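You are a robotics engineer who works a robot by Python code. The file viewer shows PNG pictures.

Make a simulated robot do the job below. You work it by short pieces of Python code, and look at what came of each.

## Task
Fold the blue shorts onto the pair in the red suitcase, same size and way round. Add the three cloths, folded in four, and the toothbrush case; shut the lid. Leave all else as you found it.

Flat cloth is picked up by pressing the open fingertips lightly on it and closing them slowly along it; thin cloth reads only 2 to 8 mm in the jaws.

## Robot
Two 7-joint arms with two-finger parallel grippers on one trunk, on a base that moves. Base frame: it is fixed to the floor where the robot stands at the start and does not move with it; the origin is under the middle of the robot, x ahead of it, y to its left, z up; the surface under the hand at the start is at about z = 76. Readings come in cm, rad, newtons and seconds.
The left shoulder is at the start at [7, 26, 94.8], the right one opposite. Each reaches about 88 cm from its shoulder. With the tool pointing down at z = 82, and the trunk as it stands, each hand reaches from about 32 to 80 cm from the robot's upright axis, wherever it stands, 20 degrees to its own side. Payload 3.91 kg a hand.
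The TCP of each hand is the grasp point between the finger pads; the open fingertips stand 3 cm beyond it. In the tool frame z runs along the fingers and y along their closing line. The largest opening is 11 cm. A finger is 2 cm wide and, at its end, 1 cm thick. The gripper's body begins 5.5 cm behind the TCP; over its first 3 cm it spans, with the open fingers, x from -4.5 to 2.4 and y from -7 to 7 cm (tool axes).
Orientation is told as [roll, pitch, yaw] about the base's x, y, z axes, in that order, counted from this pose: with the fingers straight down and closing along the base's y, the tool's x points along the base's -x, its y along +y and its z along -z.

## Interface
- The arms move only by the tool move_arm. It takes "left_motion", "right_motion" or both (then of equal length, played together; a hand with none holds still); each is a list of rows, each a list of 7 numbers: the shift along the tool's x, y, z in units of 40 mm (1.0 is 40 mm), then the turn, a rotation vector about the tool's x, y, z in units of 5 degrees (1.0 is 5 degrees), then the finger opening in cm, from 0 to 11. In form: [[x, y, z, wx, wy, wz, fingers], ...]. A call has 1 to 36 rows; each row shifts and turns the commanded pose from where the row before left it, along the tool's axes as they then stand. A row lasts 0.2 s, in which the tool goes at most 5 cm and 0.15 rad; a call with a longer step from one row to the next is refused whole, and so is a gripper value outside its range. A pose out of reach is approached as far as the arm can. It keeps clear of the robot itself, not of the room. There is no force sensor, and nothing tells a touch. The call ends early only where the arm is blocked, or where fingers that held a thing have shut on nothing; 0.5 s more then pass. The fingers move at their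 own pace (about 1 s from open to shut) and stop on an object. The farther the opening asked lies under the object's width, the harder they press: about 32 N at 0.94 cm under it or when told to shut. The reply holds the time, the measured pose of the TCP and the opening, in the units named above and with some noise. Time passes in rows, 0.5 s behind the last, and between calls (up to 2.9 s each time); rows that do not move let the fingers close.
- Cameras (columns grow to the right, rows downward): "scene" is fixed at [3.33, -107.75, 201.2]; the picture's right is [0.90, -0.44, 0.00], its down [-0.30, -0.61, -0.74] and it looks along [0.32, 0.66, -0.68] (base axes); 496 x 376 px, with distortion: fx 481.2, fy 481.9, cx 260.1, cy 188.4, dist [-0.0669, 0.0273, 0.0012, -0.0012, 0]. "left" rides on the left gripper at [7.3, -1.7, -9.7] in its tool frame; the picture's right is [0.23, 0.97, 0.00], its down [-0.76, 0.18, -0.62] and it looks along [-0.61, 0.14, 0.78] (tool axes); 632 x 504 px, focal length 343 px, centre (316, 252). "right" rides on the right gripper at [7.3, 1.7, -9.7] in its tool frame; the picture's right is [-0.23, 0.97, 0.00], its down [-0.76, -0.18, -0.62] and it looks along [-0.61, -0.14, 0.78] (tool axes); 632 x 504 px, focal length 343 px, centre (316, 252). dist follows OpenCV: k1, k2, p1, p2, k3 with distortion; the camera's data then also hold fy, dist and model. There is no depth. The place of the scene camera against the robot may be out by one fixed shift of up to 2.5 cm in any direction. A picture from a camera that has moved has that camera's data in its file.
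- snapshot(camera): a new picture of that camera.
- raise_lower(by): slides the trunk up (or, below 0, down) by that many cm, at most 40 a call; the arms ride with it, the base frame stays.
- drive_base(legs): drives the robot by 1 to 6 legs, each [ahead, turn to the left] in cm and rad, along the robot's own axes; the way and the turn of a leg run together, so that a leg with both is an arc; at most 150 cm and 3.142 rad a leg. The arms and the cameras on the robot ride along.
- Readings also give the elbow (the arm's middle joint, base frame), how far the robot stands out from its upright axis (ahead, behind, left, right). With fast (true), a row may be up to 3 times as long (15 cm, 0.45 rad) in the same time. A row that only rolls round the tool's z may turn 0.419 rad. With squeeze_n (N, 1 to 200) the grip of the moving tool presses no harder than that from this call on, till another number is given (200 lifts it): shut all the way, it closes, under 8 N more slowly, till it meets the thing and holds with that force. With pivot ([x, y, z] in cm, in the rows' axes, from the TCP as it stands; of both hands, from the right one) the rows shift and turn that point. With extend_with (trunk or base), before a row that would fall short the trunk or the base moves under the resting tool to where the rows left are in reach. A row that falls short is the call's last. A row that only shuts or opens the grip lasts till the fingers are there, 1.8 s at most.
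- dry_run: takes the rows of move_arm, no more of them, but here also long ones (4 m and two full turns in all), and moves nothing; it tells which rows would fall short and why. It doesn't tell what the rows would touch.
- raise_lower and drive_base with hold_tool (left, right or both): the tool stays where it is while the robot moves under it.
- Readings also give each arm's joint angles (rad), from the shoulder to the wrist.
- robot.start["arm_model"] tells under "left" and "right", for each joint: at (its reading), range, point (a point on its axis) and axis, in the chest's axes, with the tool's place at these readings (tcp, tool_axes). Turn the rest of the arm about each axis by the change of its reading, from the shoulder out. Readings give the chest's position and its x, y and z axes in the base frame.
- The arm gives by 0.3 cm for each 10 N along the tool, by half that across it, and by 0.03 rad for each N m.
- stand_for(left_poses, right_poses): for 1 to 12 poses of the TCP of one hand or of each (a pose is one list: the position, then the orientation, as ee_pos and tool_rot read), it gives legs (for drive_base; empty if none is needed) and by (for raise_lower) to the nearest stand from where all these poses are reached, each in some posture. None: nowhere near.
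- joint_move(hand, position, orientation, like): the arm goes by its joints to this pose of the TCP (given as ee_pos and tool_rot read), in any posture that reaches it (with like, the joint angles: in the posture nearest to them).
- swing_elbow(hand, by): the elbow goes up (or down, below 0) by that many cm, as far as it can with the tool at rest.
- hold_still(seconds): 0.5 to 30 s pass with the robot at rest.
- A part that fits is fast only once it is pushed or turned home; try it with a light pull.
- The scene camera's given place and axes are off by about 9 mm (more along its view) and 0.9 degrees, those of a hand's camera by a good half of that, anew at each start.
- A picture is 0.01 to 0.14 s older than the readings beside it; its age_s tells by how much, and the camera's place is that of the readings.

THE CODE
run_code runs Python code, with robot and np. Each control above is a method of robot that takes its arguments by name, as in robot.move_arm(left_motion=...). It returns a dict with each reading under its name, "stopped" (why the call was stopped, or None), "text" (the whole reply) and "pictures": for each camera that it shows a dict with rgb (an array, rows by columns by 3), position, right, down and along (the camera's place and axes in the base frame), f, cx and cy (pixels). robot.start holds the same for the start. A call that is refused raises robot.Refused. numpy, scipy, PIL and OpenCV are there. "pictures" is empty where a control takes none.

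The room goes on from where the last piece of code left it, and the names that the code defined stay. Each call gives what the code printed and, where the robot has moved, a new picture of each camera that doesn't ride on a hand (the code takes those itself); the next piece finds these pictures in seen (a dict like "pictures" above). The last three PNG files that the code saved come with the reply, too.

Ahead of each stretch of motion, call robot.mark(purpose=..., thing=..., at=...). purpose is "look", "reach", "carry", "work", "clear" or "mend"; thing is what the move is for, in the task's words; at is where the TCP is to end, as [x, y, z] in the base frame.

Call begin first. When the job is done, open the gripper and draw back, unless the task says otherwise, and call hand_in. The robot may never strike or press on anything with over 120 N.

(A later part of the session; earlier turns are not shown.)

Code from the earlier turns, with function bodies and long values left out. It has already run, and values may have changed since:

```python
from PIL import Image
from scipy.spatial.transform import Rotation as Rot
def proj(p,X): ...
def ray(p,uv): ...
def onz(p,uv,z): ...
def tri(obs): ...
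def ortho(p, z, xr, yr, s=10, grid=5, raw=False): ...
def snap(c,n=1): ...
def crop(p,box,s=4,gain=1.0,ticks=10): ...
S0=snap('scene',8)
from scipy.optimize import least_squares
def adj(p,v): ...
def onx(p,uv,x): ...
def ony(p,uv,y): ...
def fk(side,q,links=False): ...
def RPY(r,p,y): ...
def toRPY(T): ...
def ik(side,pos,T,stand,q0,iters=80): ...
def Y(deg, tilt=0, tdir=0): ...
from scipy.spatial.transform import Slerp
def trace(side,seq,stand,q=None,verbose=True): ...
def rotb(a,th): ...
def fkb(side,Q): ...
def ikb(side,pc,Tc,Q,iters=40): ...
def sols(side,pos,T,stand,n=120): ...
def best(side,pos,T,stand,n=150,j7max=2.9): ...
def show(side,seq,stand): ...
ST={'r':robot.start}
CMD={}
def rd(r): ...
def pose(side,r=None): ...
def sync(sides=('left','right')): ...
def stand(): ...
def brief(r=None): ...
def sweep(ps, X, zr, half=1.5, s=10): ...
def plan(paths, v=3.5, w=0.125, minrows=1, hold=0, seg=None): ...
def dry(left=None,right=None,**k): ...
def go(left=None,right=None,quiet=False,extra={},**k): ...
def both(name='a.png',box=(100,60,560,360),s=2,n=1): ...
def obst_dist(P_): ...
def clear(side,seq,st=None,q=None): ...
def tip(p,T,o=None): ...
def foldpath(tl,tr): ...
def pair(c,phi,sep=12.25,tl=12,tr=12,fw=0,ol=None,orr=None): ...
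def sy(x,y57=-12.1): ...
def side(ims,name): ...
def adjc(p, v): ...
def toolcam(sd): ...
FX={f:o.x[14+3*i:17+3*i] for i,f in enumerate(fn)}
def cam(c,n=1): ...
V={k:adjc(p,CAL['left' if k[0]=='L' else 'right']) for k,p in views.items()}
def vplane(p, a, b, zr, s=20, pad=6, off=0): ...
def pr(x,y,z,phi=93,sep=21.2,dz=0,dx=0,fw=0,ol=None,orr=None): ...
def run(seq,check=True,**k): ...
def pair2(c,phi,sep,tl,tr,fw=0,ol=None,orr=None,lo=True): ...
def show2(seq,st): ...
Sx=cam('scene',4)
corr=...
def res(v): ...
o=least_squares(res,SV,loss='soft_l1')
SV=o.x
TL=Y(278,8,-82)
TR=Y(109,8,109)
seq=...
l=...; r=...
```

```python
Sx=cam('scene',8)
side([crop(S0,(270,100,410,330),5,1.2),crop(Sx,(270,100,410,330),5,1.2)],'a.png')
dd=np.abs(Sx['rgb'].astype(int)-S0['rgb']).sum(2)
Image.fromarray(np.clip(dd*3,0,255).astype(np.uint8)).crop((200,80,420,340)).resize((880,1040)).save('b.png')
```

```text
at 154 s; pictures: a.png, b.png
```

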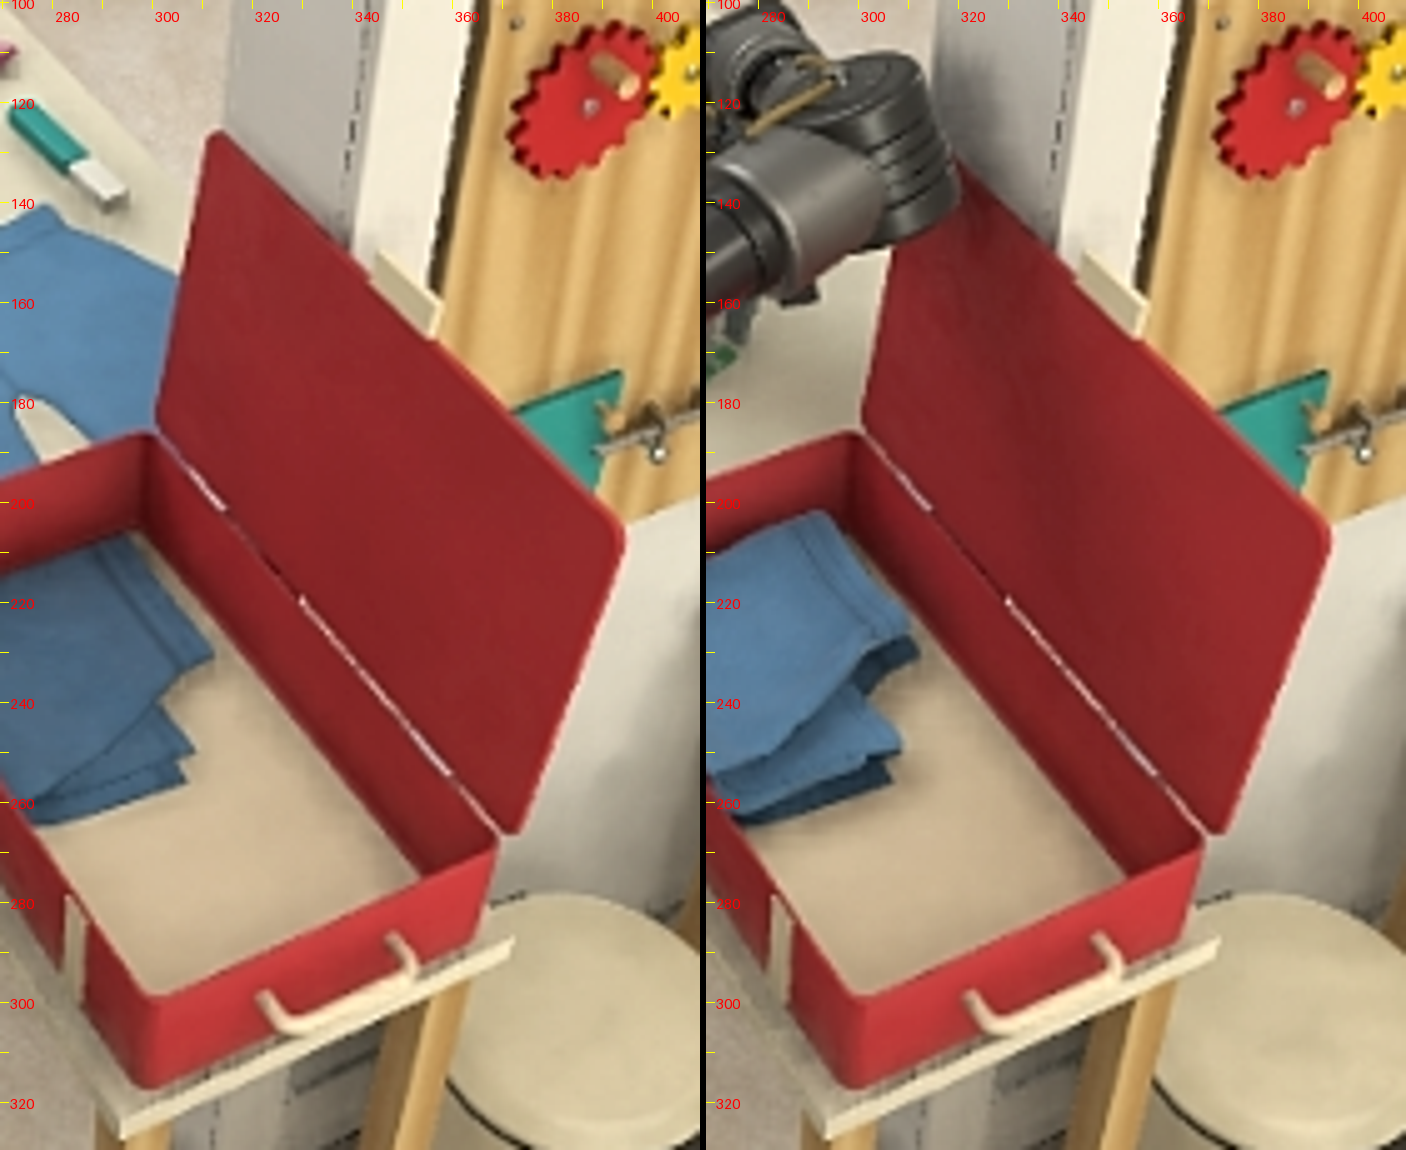

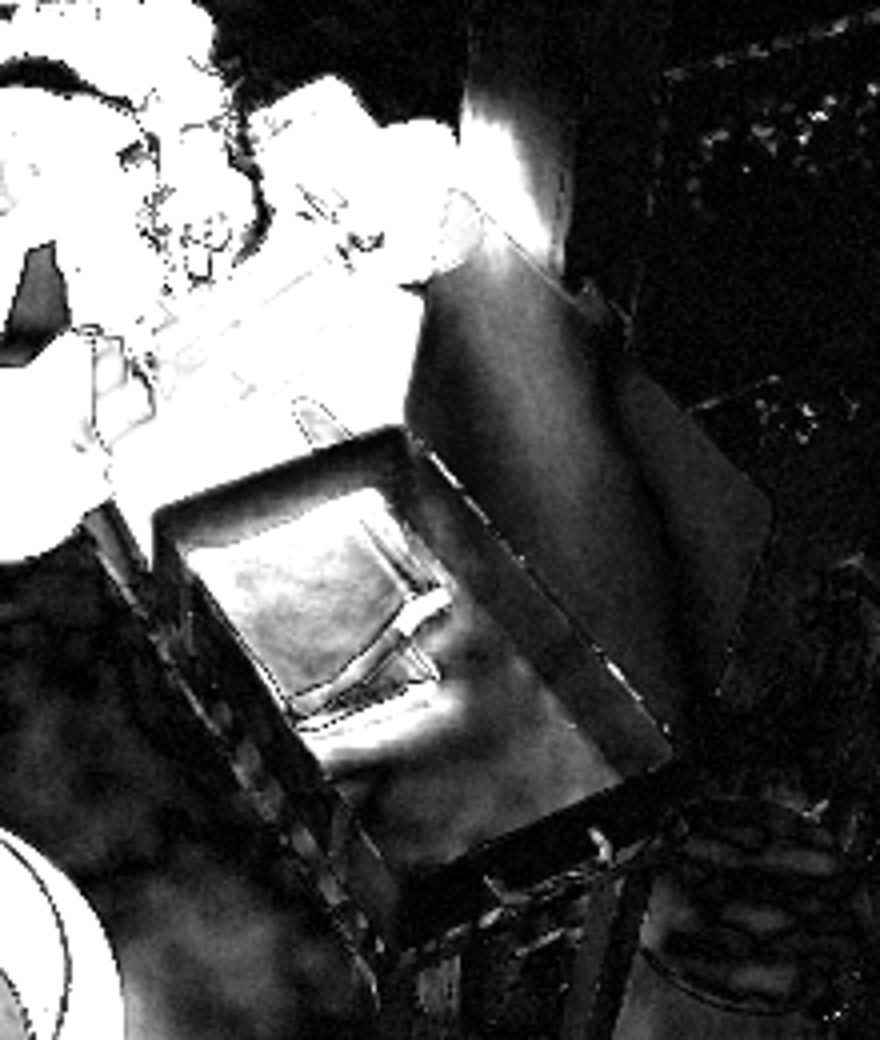

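```python
def minclear(side,path):
    st=stand(); q=np.array(ST['r'][side+'_joint angles']); p0,T0,_=CMD[side]; out=[]
    for p,T,o in path:
        p=p0 if p is None else p; T=T0 if T is None else T
        sl=Slerp([0,1],Rot.from_matrix([T0,T])); m=99
        for s in (0.34,0.67,1):
            q,e,pts=ik(side,p0+(p-p0)*s,sl(s).as_matrix(),st,q,30)
            m=min(m,min(obst_dist(np.linspace(pts[i],pts[i+1],8)).min() for i in (2,3,4,5)))
        out.append(round(float(m),1)); p0,T0=p,T
    return out
def run(seq,lim=7.0,skip0=False,**k):
    Lp=[a for a,b in seq] if seq[0][0] is not None else None; Rp=[b for a,b in seq] if seq[0][1] is not None else None
    kk={a:b for a,b in k.items() if a in('v','w','seg')}
    for sd,pp in (('left',Lp),('right',Rp)):
        if pp:
            c=minclear(sd,pp); print(sd,'clear',c)
            if min(c[1:] if skip0 else c)<lim: print('TOO CLOSE, not moved'); return False
    d=dry(Lp,Rp,**kk)
    if 'every row' not in d['text']: return False
    return go(Lp,Rp,**k)
def fr(s,z,c=(58,30),phi=80,sep=21.3,fw=0,ol=None,orr=None,t=0,tl=0,tr=0,dz=0,ds=0):
    f=np.array([np.sin(np.radians(phi)),-np.cos(np.radians(phi))]); u=np.array([-f[1],f[0]]); p=np.array(c)+s*f+t*u
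    a,b=pair2((p[0],p[1],z),phi,sep,tl,tr,fw,ol,orr); d=np.array([f[0]*ds/2,f[1]*ds/2,dz/2])
    return (a[0]+d,a[1],a[2]),(b[0]-d,b[1],b[2])
go([(None,None,0)],[(None,None,0)],seg=[5],hold=2)
l,r=both('a.png')
```

```text
rows 8
t 166.3 stopped None base [11.1, 5.1, 0.463] chest [10.8, 5.1, 108.76]
  left [64.98, 32.76, 79.26] [  0.3  -7.8 -82.1] open 0.2 q [ 1.68 -0.09 -2.02  0.99 -1.13  0.43  0.83] elb [41.7, 42.7, 111.4] cmd [65.04 32.76 78.92]
  right [68.67, 20.12, 79.25] [  0.   -8.  108.9] open 0.2 q [ 1.73  0.28 -2.01  1.46 -1.06  0.22  1.35] elb [65.3, -5.4, 113.3] cmd [68.84 20.06 78.92]
at 166 s; pictures: scene, a.png
```

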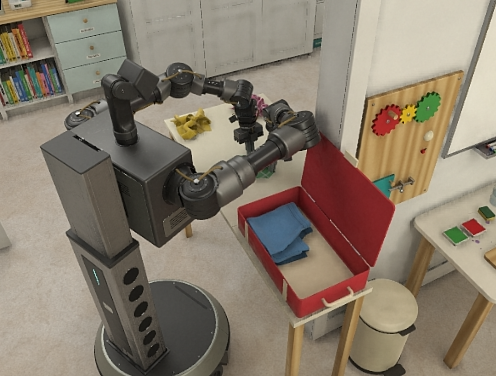

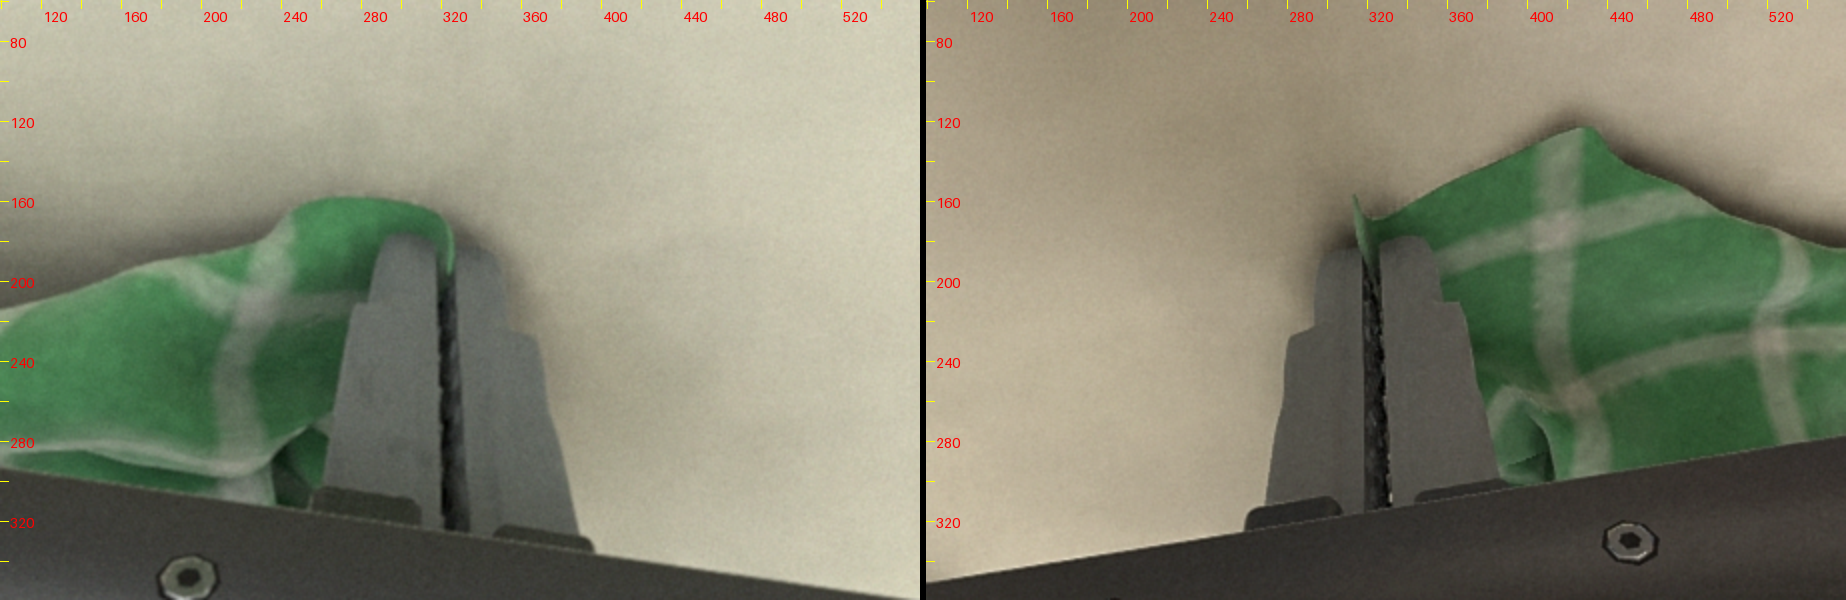

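```python
FC=(56.5,30)
seq=[(tip((64.2,34,84),Y(276,6,-84)),tip((67.3,20.5,84),Y(104,4,104))),fr(8.3,93,FC,phi=88,sep=18.5,tl=2,tr=2),fr(8.7,101,FC)]
if run(seq,v=2.8,skip0=True):
    l=cam('left');r=cam('right');Sx=cam('scene',4)
    crop(Sx,(210,80,320,190),8,1.2).save('c.png'); side([crop(l,(160,0,500,300),2,1.1,ticks=20),crop(r,(160,0,500,300),2,1.1,ticks=20)],'e.png')
```

```text
left clear [33.6, 34.3, 32.8]
right clear [5.5, 7.9, 11.4]
rows 11 left hand would fall short: row 11 (row 11: joint 3 at its end (1 is at the shoulder); short by 1.2 cm and 0.017 rad; the last pose is in reach with the trunk moved by 5.0 cm; with extend_with the robot looks for a place from which the rows are in reach)
at 166 s; pictures: scene
```

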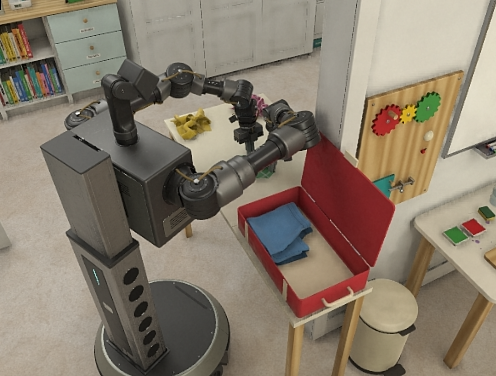

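```python
seq=[(tip((64.2,34,84),Y(276,6,-84)),tip((67.3,20.5,84),Y(104,4,104))),fr(8.3,93,FC,phi=88,sep=18.5,tl=2,tr=2,fw=6),fr(8.7,101,FC,fw=12)]
if run(seq,v=2.8,skip0=True):
    l=cam('left');r=cam('right');Sx=cam('scene',4)
    crop(Sx,(210,80,320,190),8,1.2).save('c.png'); side([crop(l,(160,0,500,300),2,1.1,ticks=20),crop(r,(160,0,500,300),2,1.1,ticks=20)],'e.png')
```

```text
left clear [33.6, 35.0, 36.9]
right clear [5.5, 8.1, 12.6]
rows 11 every row is in reach
rows 11
t 169.0 stopped None base [11.1, 5.1, 0.463] chest [10.95, 5.17, 108.81]
  left [66.24, 39.04, 103.99] [  12.1   -0.2 -100.2] open 0.2 q [ 2.14 -0.   -2.05  1.05 -1.22  0.64  0.47] elb [36.0, 43.6, 127.9] cmd [ 66.3   39.09 103.93]
  right [62.53, 18.26, 103.95] [-12.   -0.1  79.9] open 0.2 q [ 2.36  0.14 -2.06  1.75 -1.23  0.54  2.14] elb [54.7, -4.89, 134.7] cmd [ 62.6   18.11 103.93]
at 171 s; pictures: scene, c.png, e.png
```

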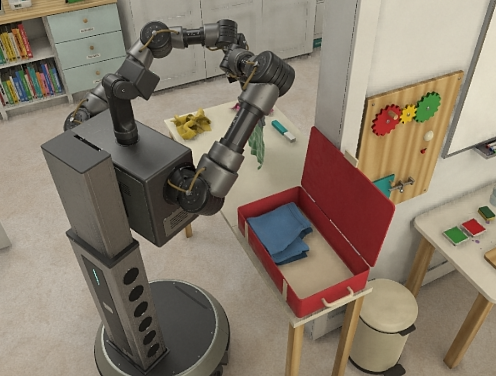

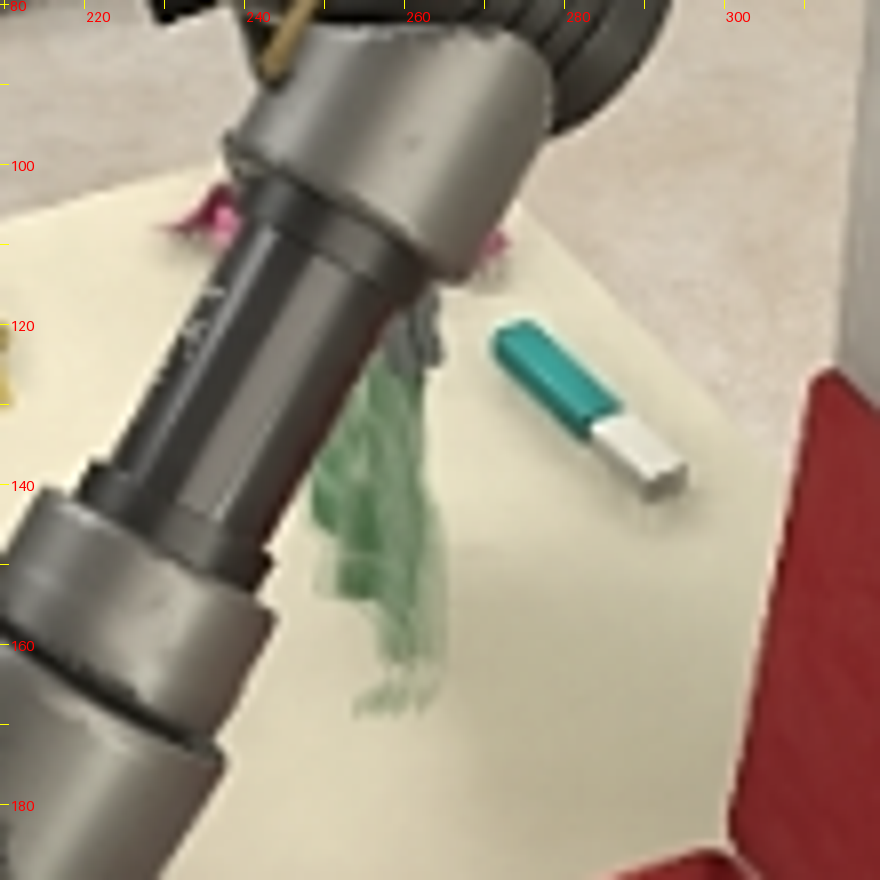

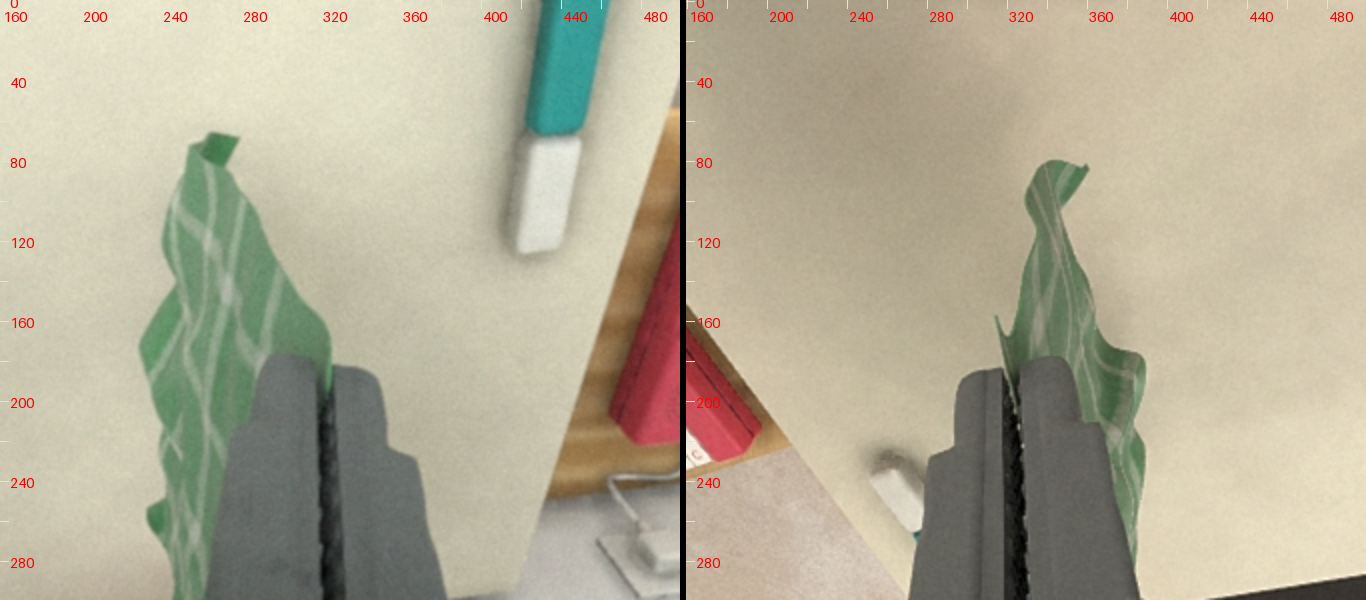

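```python
l=cam('left');r=cam('right');Sx=cam('scene',2)
crop(Sx,(210,80,320,190),8,1.2).save('c.png'); side([crop(l,(200,30,400,300),3,1.1,ticks=20),crop(r,(250,30,450,300),3,1.1,ticks=20)],'e.png')
```

```text
at 172 s; pictures: c.png, e.png
```

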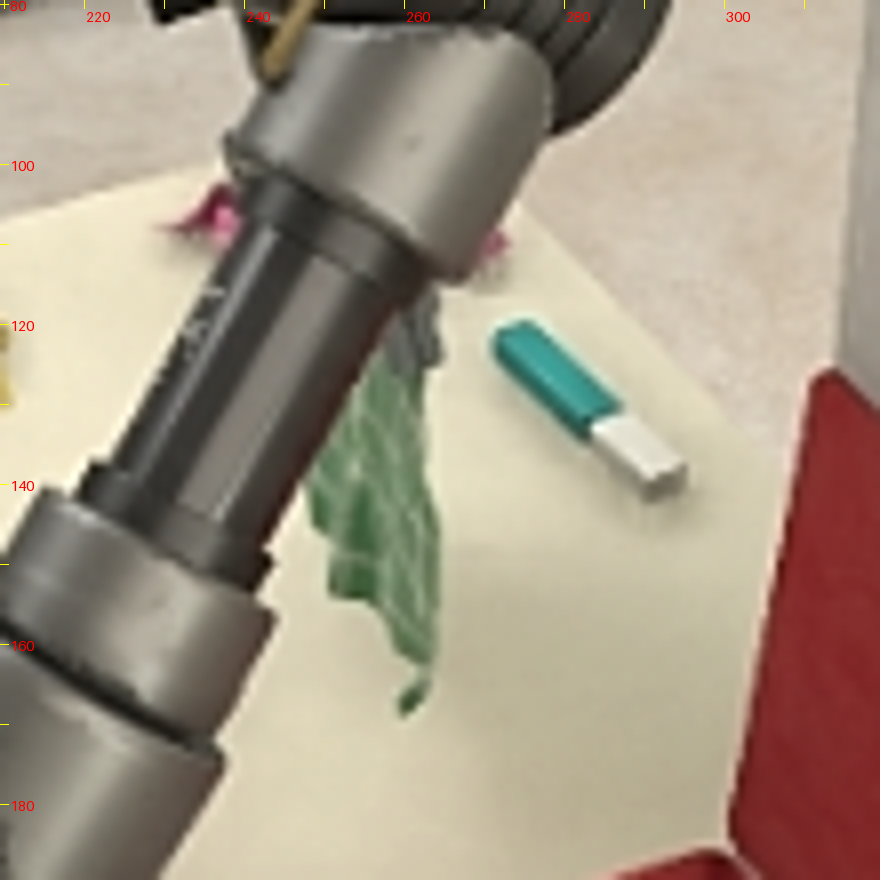

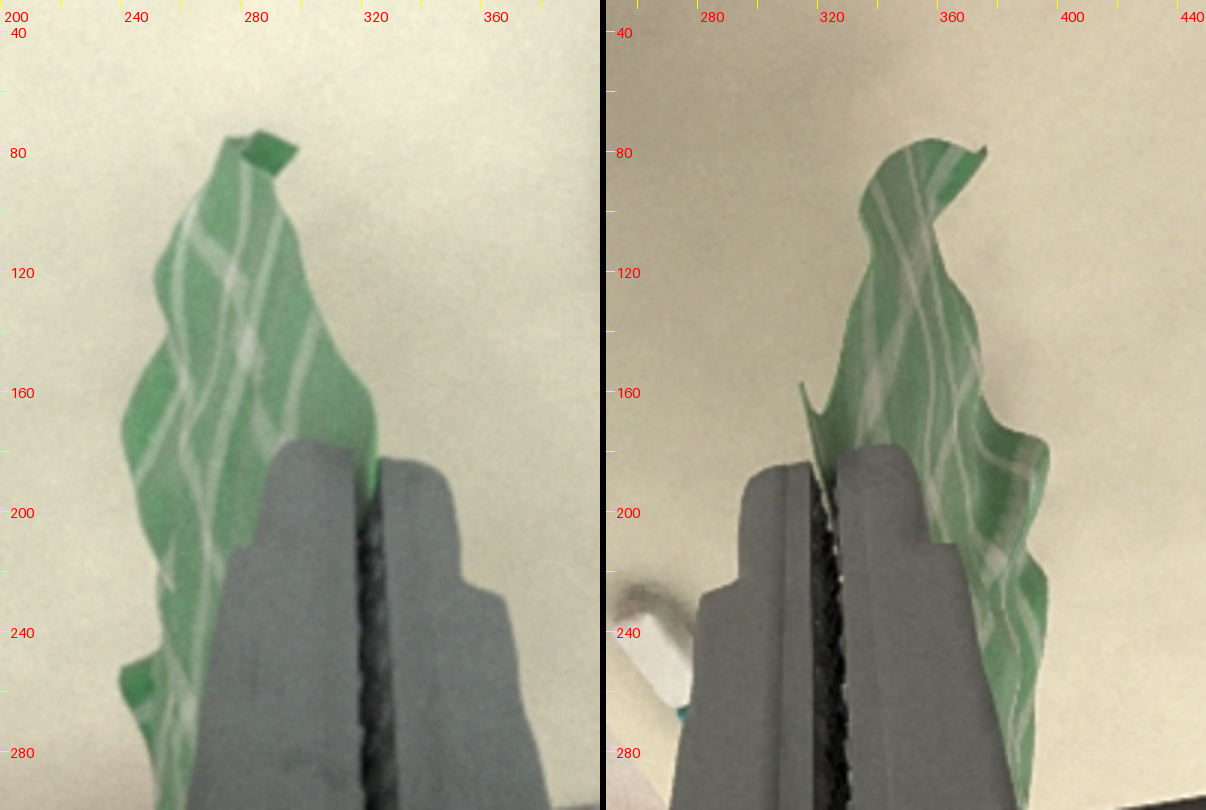

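```python
robot.mark(purpose='work',thing='green cloth',at=[49,31.3,88.3])
seq=[fr(8.0,98.9,FC,fw=10),fr(4.3,97,FC,fw=7),fr(0,93,FC,fw=4),fr(-7.5,85.3,FC,fw=0)]
if run(seq,v=[1.6,1.6,1.9,1.9]):
    l=cam('left');r=cam('right')
    side([ortho(l,76.2,(44,72),(22,48),s=26),ortho(r,76.2,(44,72),(12,38),s=26)],'d.png')
```

```text
left clear [36.9, 37.5, 39.4, 42.2]
right clear [15.3, 14.6, 13.3, 12.0]
rows 14 every row is in reach
rows 14
t 175.3 stopped None base [11.1, 5.1, 0.463] chest [10.94, 5.15, 108.81]
  left [50.98, 41.75, 88.4] [  0.3  -0.2 -99.9] open 0.2 q [ 1.96  0.32 -1.99  1.78 -1.21  0.3   0.79] elb [32.2, 55.3, 121.7] cmd [50.96 41.79 88.3 ]
  right [47.24, 20.92, 88.37] [ 0.   0.1 79.7] open 0.2 q [ 2.05  0.02 -1.93  2.06 -1.05  0.27  2.67] elb [58.4, 2.4, 125.3] cmd [47.26 20.81 88.3 ]
at 175 s; pictures: scene, d.png
```

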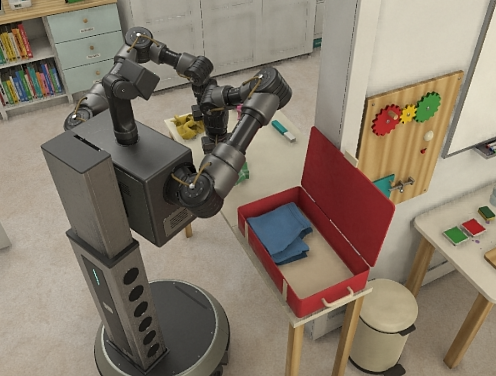

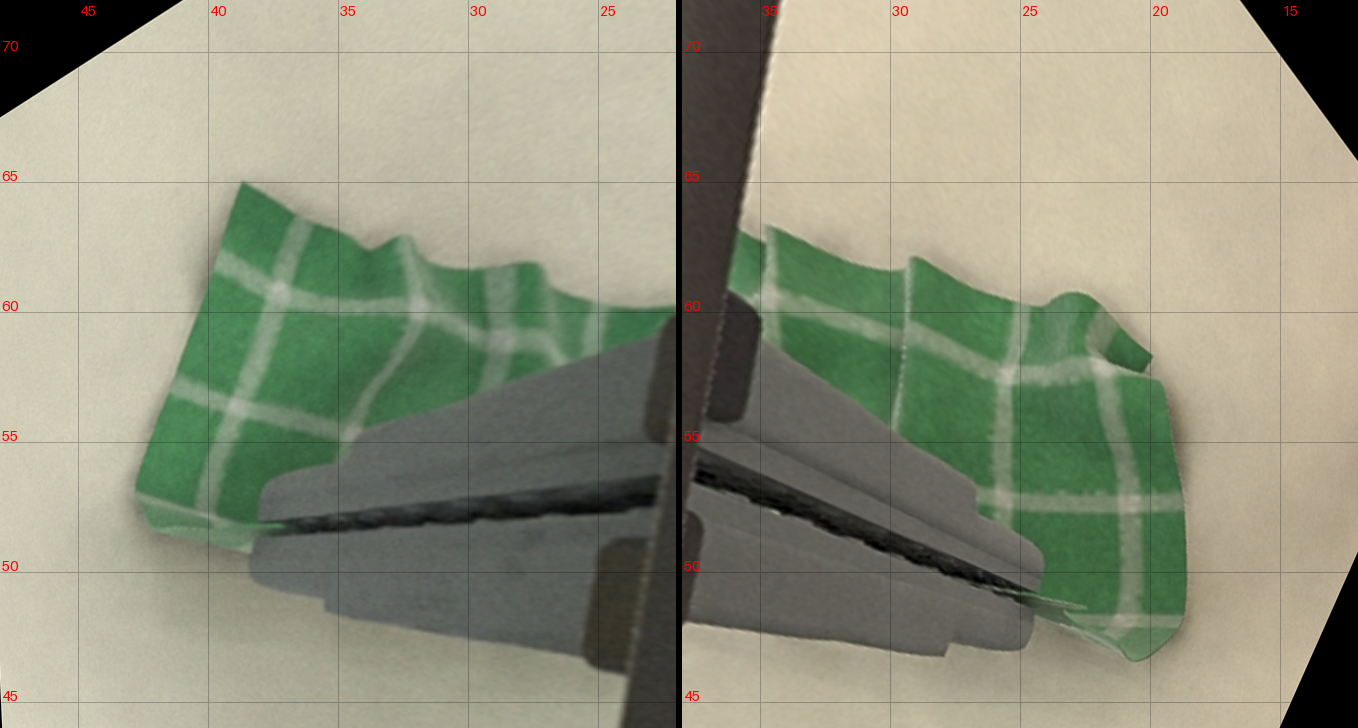

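```python
l=cam('left',2);r=cam('right',2)
crop(l,(280,20,632,340),3,1.15,ticks=20).save('a.png'); crop(r,(20,20,372,340),3,1.15,ticks=20).save('b.png')
```

```text
at 175 s; pictures: a.png, b.png
```

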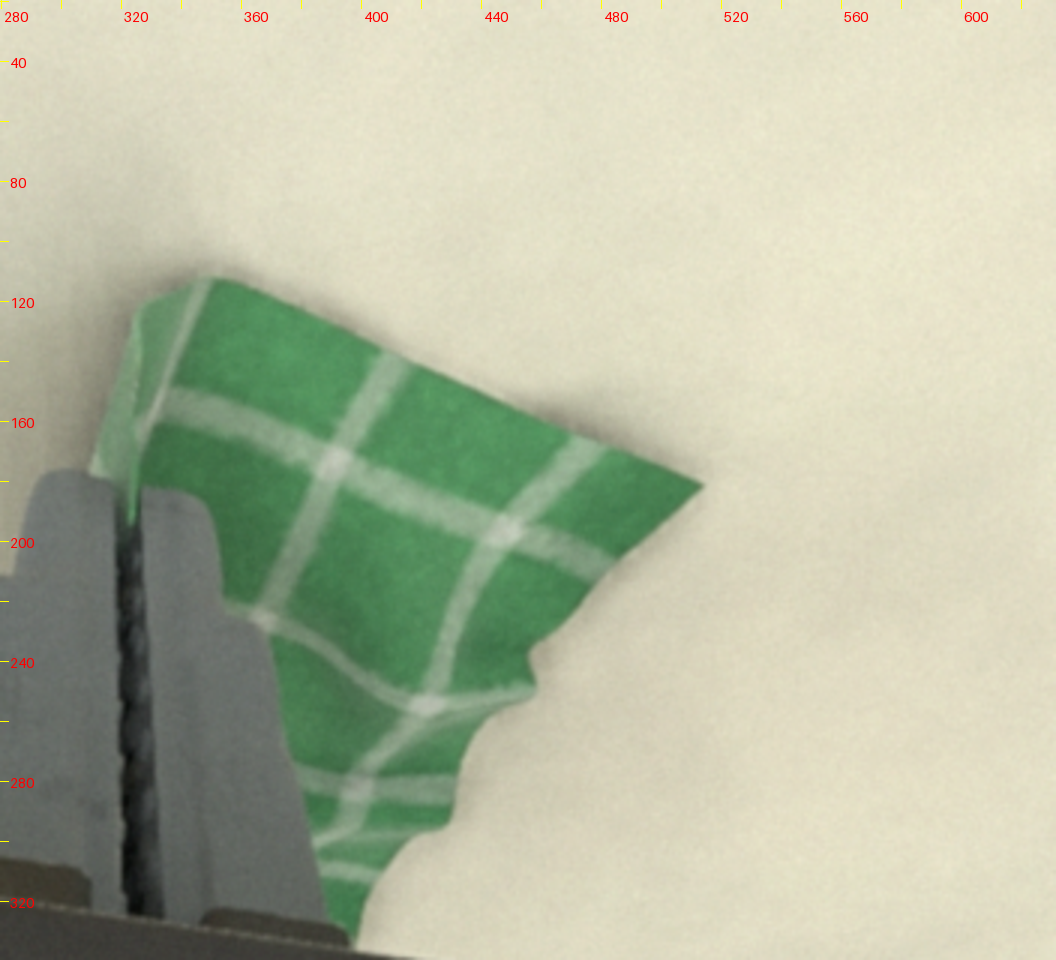

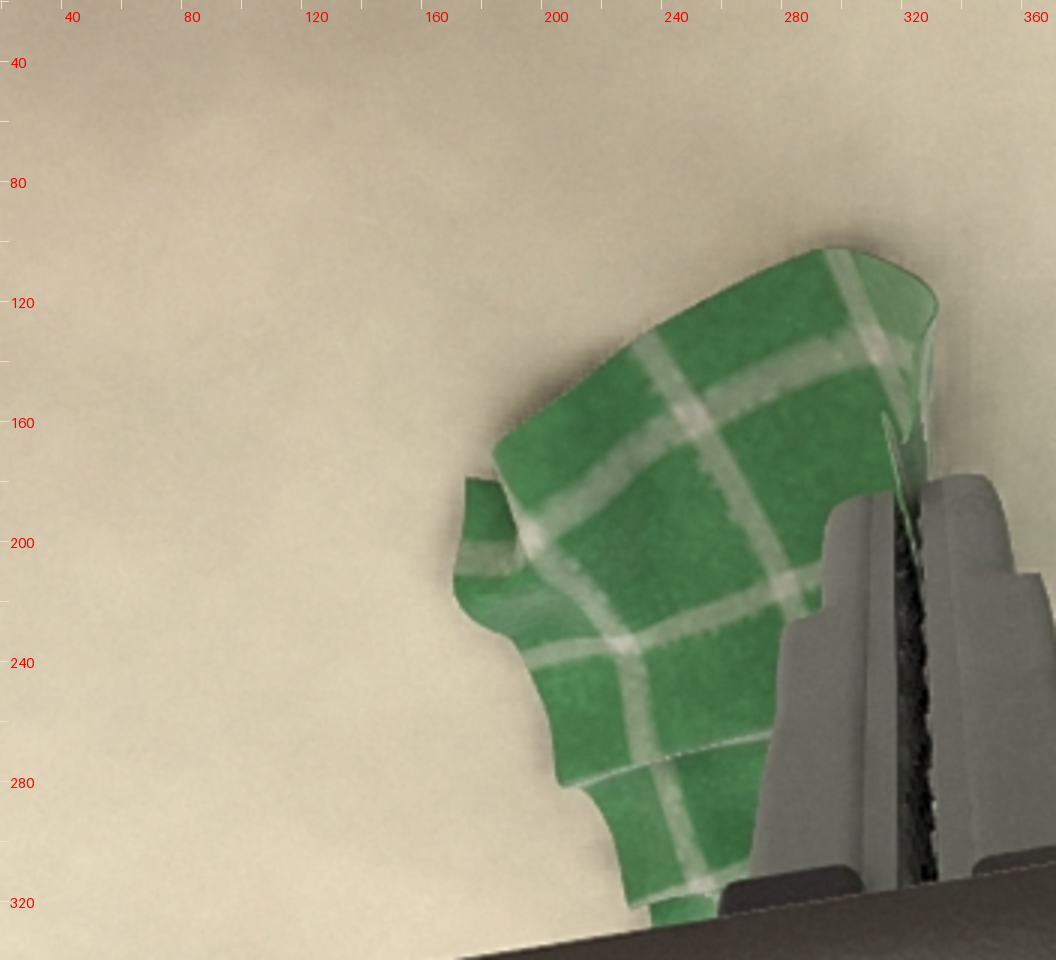

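```python
robot.mark(purpose='work',thing='green cloth',at=[58.5,29.5,82])
seq=[fr(-3.5,84.3,FC,fw=2,t=-0.2),fr(0.3,81.5,FC,fw=5,t=-0.4,phi=79),fr(2.4,79.1,FC,fw=7,t=-0.4,phi=78.5)]
if run(seq,v=1.7,quiet=True):
    l=cam('left');r=cam('right')
    side([crop(l,(140,0,560,330),2,1.1,ticks=20),crop(r,(140,0,560,330),2,1.1,ticks=20)],'d.png')
```

```text
left clear [42.6, 41.1, 40.3]
right clear [10.9, 9.7, 9.1]
rows 9 every row is in reach
at 178 s; pictures: scene, d.png
```

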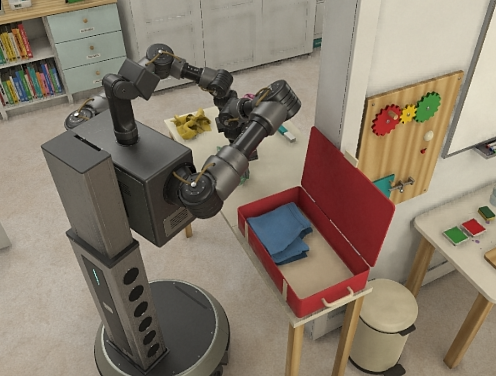

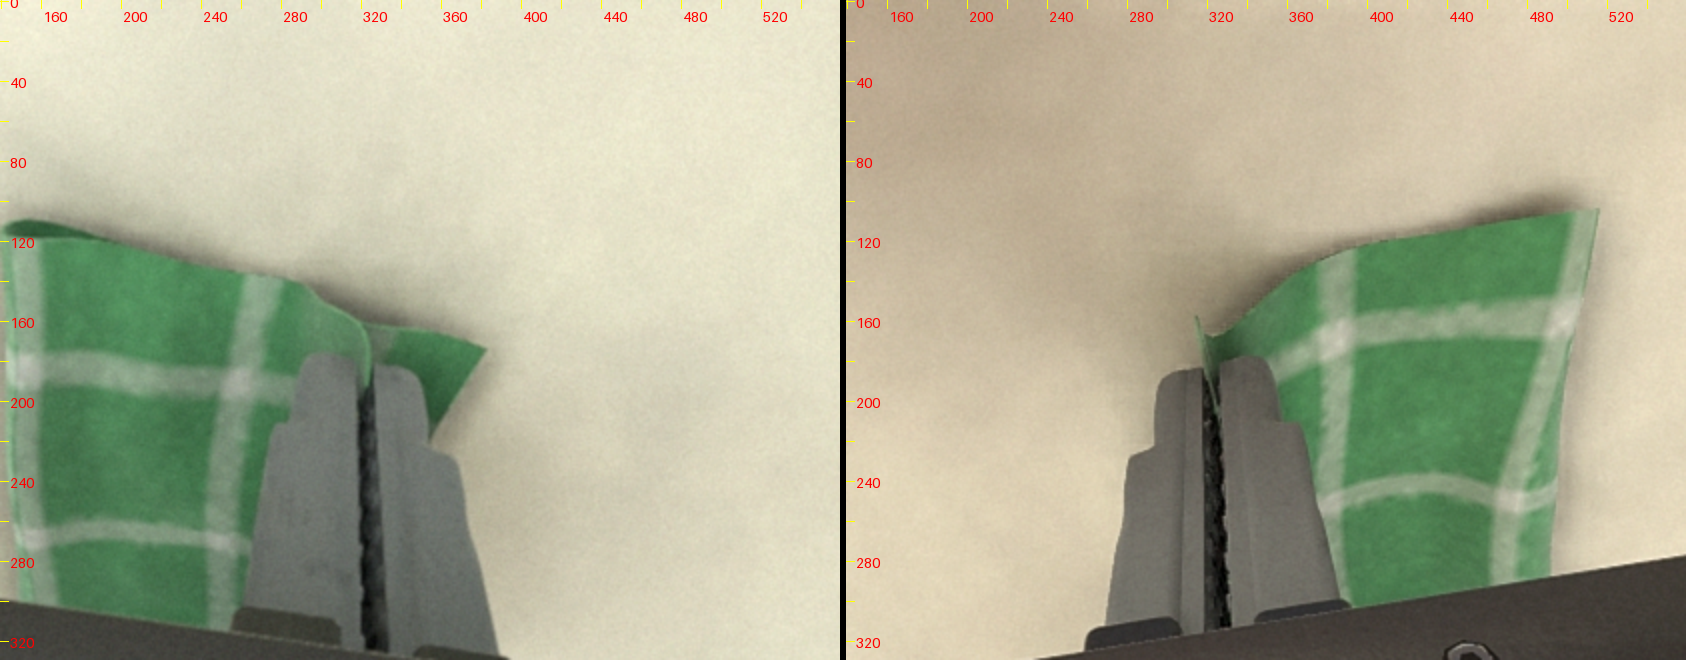

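```python
robot.mark(purpose='clear',thing='green cloth',at=[57,29.6,90])
go([(None,None,4)],[(None,None,4)],quiet=True)
robot.mark(purpose='reach',thing='green cloth',at=[56.3,29.6,79.3])
seq=[pair2((58.5,29.3,84),84,21,0,0,5,5,5),pair2((57.5,29.5,89),125,17,9,9,0,6,6),pair2((56.3,29.6,90),169,12,18,18,0,6.5,6.5)]
if run(seq,v=3.5,w=0.14):
    l=cam('left',2);r=cam('right',2)
    side([ortho(l,76.6,(44,70),(12,48),s=22),ortho(r,76.6,(44,70),(12,48),s=22)],'d.png')
```

```text
left clear [40.2, 40.8, 39.6]
right clear [9.6, 8.9, 9.1]
rows 14 every row is in reach
rows 14
t 181.8 stopped None base [11.1, 5.1, 0.463] chest [10.96, 5.17, 108.76]
  left [49.53, 30.94, 92.83] [  0.  -18.2 -10.8] open 6.5 q [ 1.95  0.29 -1.7   2.14 -1.24 -0.    2.79] elb [33.0, 54.0, 122.2] cmd [49.5  30.92 92.85]
  right [63.04, 28.34, 92.82] [  0.2 -18.1 168.9] open 6.5 q [ 2.06 -0.04 -2.32  1.25 -0.76  0.98  0.56] elb [57.8, 3.7, 124.7] cmd [63.1  28.28 92.85]
at 182 s; pictures: scene, d.png
```

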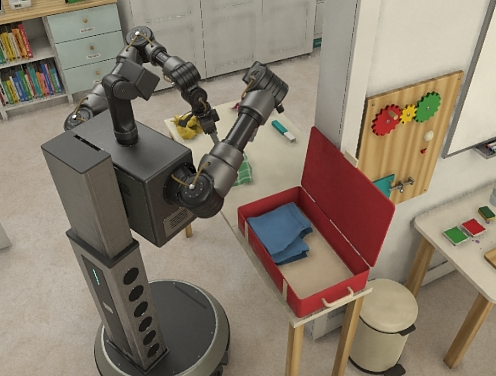

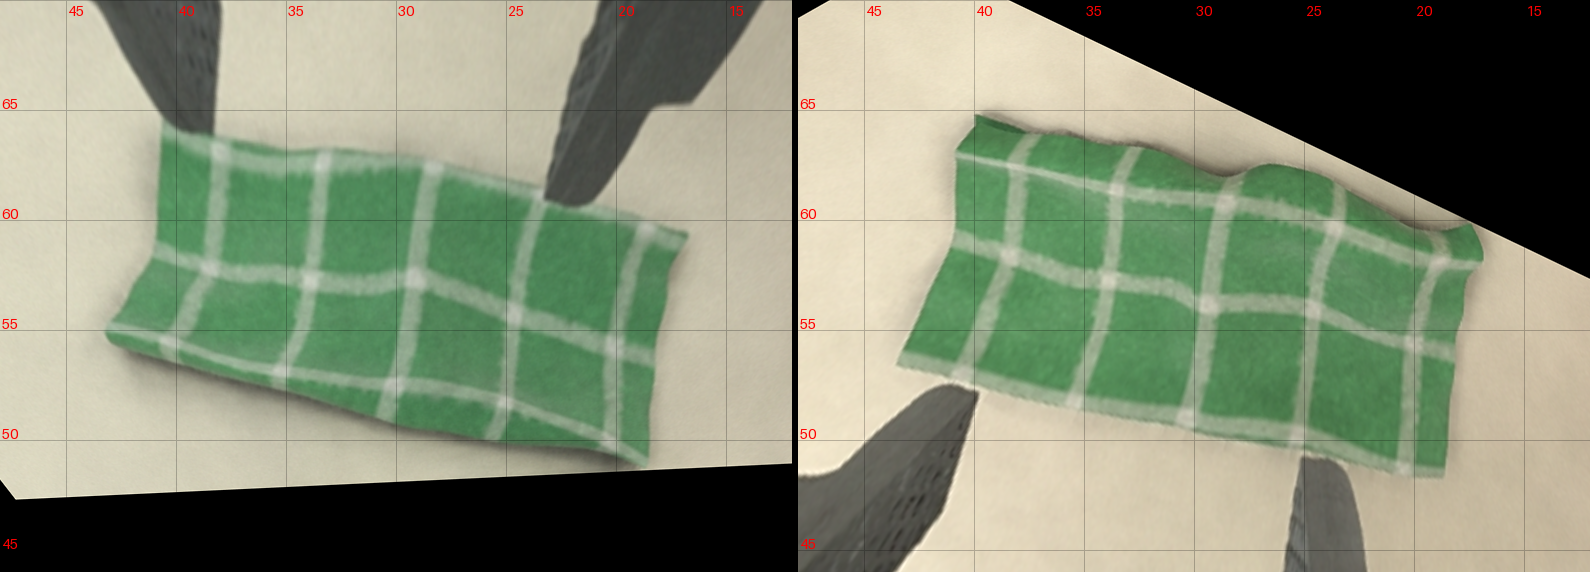

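```python
seq=[pair2((56.3,29.7,81),169.5,7.2,20,20,0,6.6,6.6),pair2((56.3,29.7,76.2),169.5,6.4,20,20,0,6.6,6.6)]
if run(seq,v=[2.8,1.4],hold=1):
    l,r=both('a.png')
```

```text
left clear [38.2, 37.8]
right clear [10.9, 10.6]
rows 8 every row is in reach
rows 9
t 183.6 stopped None base [11.1, 5.1, 0.463] chest [10.8, 5.08, 108.82]
  left [52.13, 30.51, 79.34] [  0.1 -20.3 -10.5] open 6.47 q [ 1.66  0.23 -1.86  1.99 -1.12 -0.34  2.64] elb [36.4, 53.5, 111.3] cmd [52.14 30.47 79.02]
  right [60.44, 28.98, 79.34] [ -0.2 -20.  169.4] open 6.5 q [ 1.78 -0.04 -2.26  1.23 -0.78  0.74  0.51] elb [60.39, 5.3, 114.9] cmd [60.46 28.93 79.02]
at 184 s; pictures: scene, a.png
```

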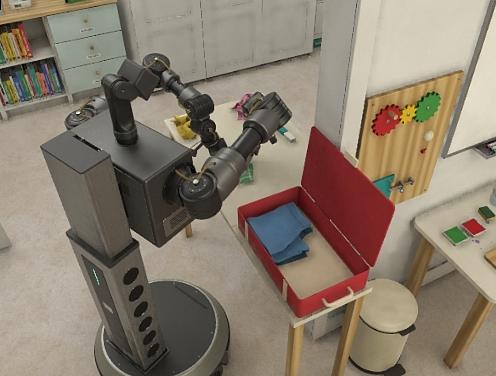

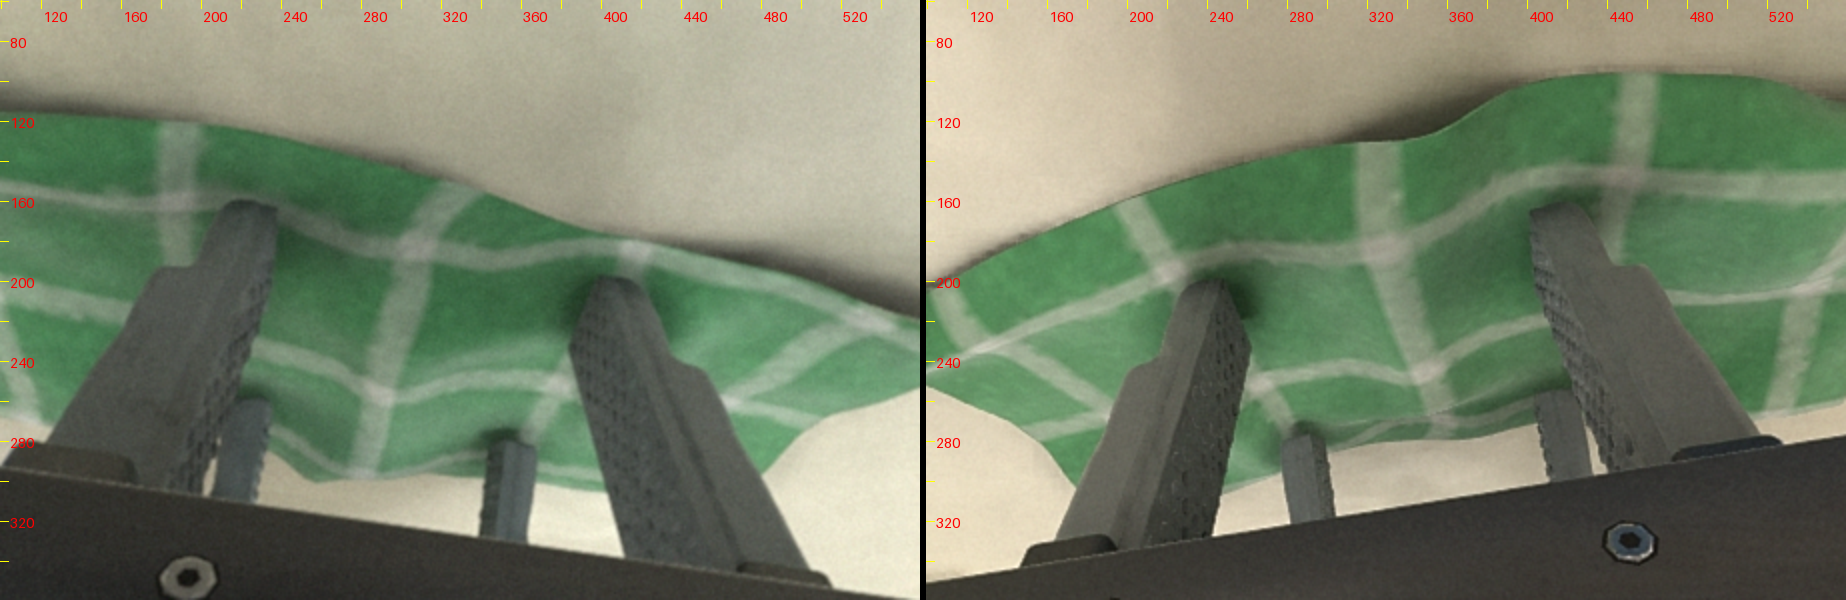

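```python
go([(None,None,0)],[(None,None,0)],seg=[10],hold=2)
l,r=both('a.png')
```

```text
rows 13
t 197.1 stopped None base [11.1, 5.1, 0.463] chest [10.82, 5.09, 108.78]
  left [52.12, 30.37, 79.37] [  0.2 -20.3 -10.5] open 0.65 q [ 1.66  0.23 -1.86  1.99 -1.13 -0.34  2.64] elb [36.5, 53.4, 111.3] cmd [52.14 30.47 79.02]
  right [60.38, 29.03, 79.34] [ -0.1 -20.3 169.6] open 0.3 q [ 1.78 -0.04 -2.26  1.23 -0.78  0.74  0.51] elb [60.4, 5.4, 114.8] cmd [60.46 28.93 79.02]
at 197 s; pictures: scene, a.png
```

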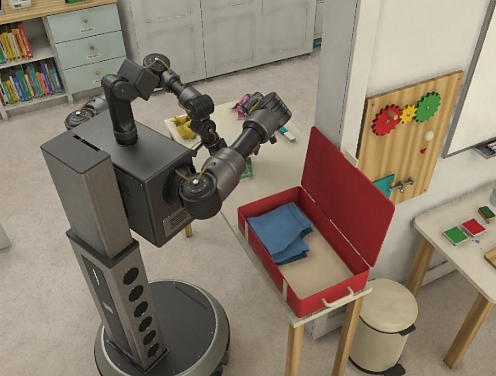

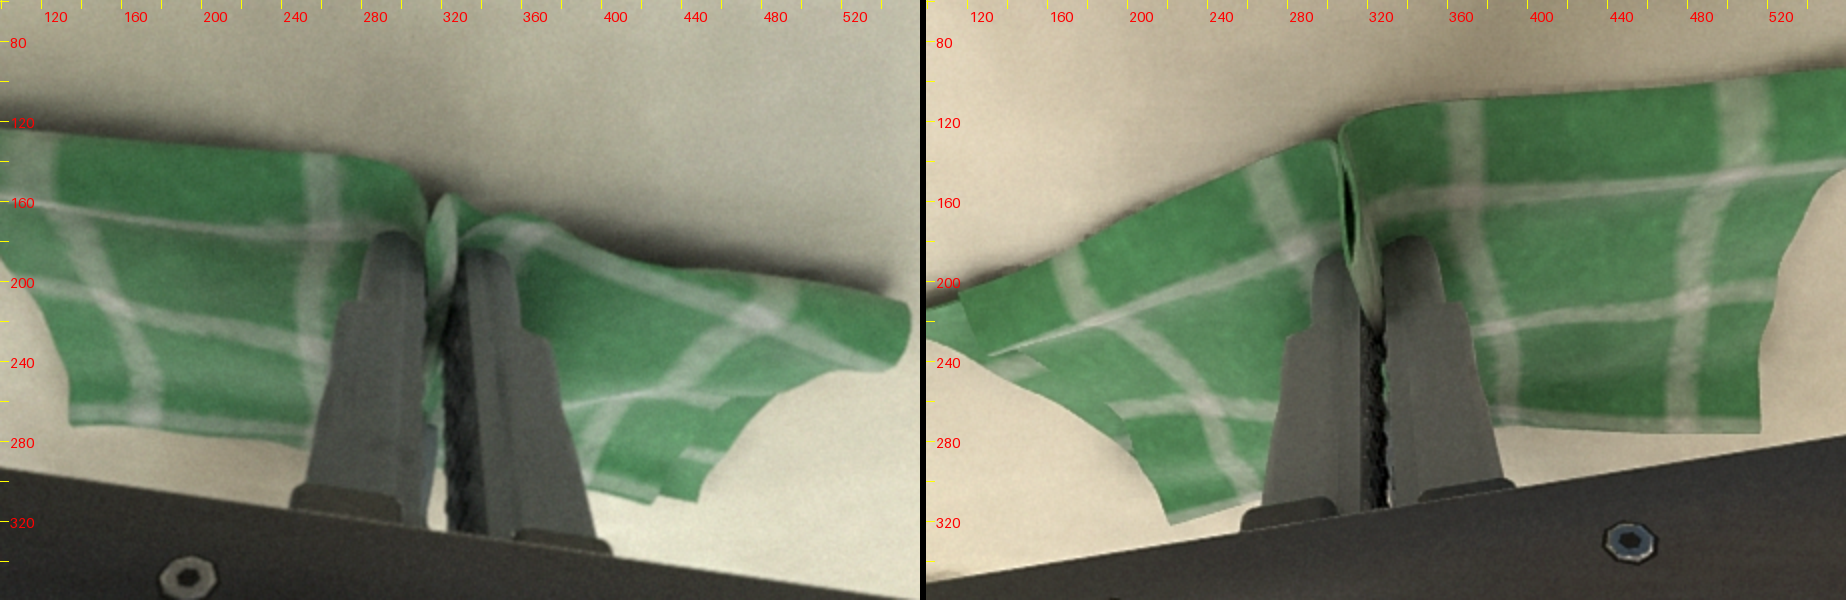

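```python
robot.mark(purpose='carry',thing='green cloth',at=[52,-32,82])
if run([pair2((56.3,29.7,81.5),169.5,6.4,20,20)],v=1.3):
    l,r=both('a.png',box=(60,20,600,360))
```

```text
left clear [37.9]
right clear [11.0]
rows 6 every row is in reach
rows 6
t 198.8 stopped None base [11.1, 5.1, 0.463] chest [10.95, 5.16, 108.83]
  left [52.1, 30.47, 84.39] [  0.2 -20.1 -10.5] open 0.35 q [ 1.77  0.24 -1.81  2.04 -1.17 -0.23  2.7 ] elb [35.8, 53.4, 115.5] cmd [52.14 30.47 84.32]
  right [60.41, 28.99, 84.3] [  0.1 -20.3 169.5] open 0.3 q [ 1.87 -0.02 -2.22  1.27 -0.83  0.79  0.52] elb [60.1, 4.5, 118.3] cmd [60.46 28.93 84.32]
at 199 s; pictures: scene
```

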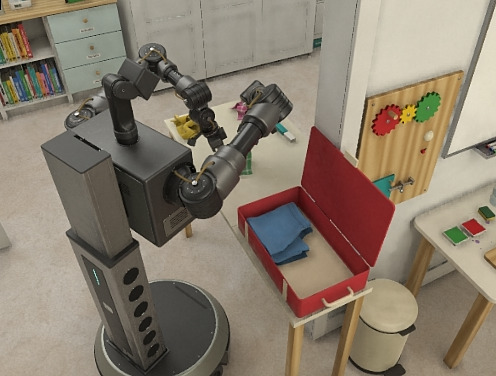

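```python
l,r=both('b.png',box=(100,20,560,360))
```

```text
at 199 s; pictures: b.png
```

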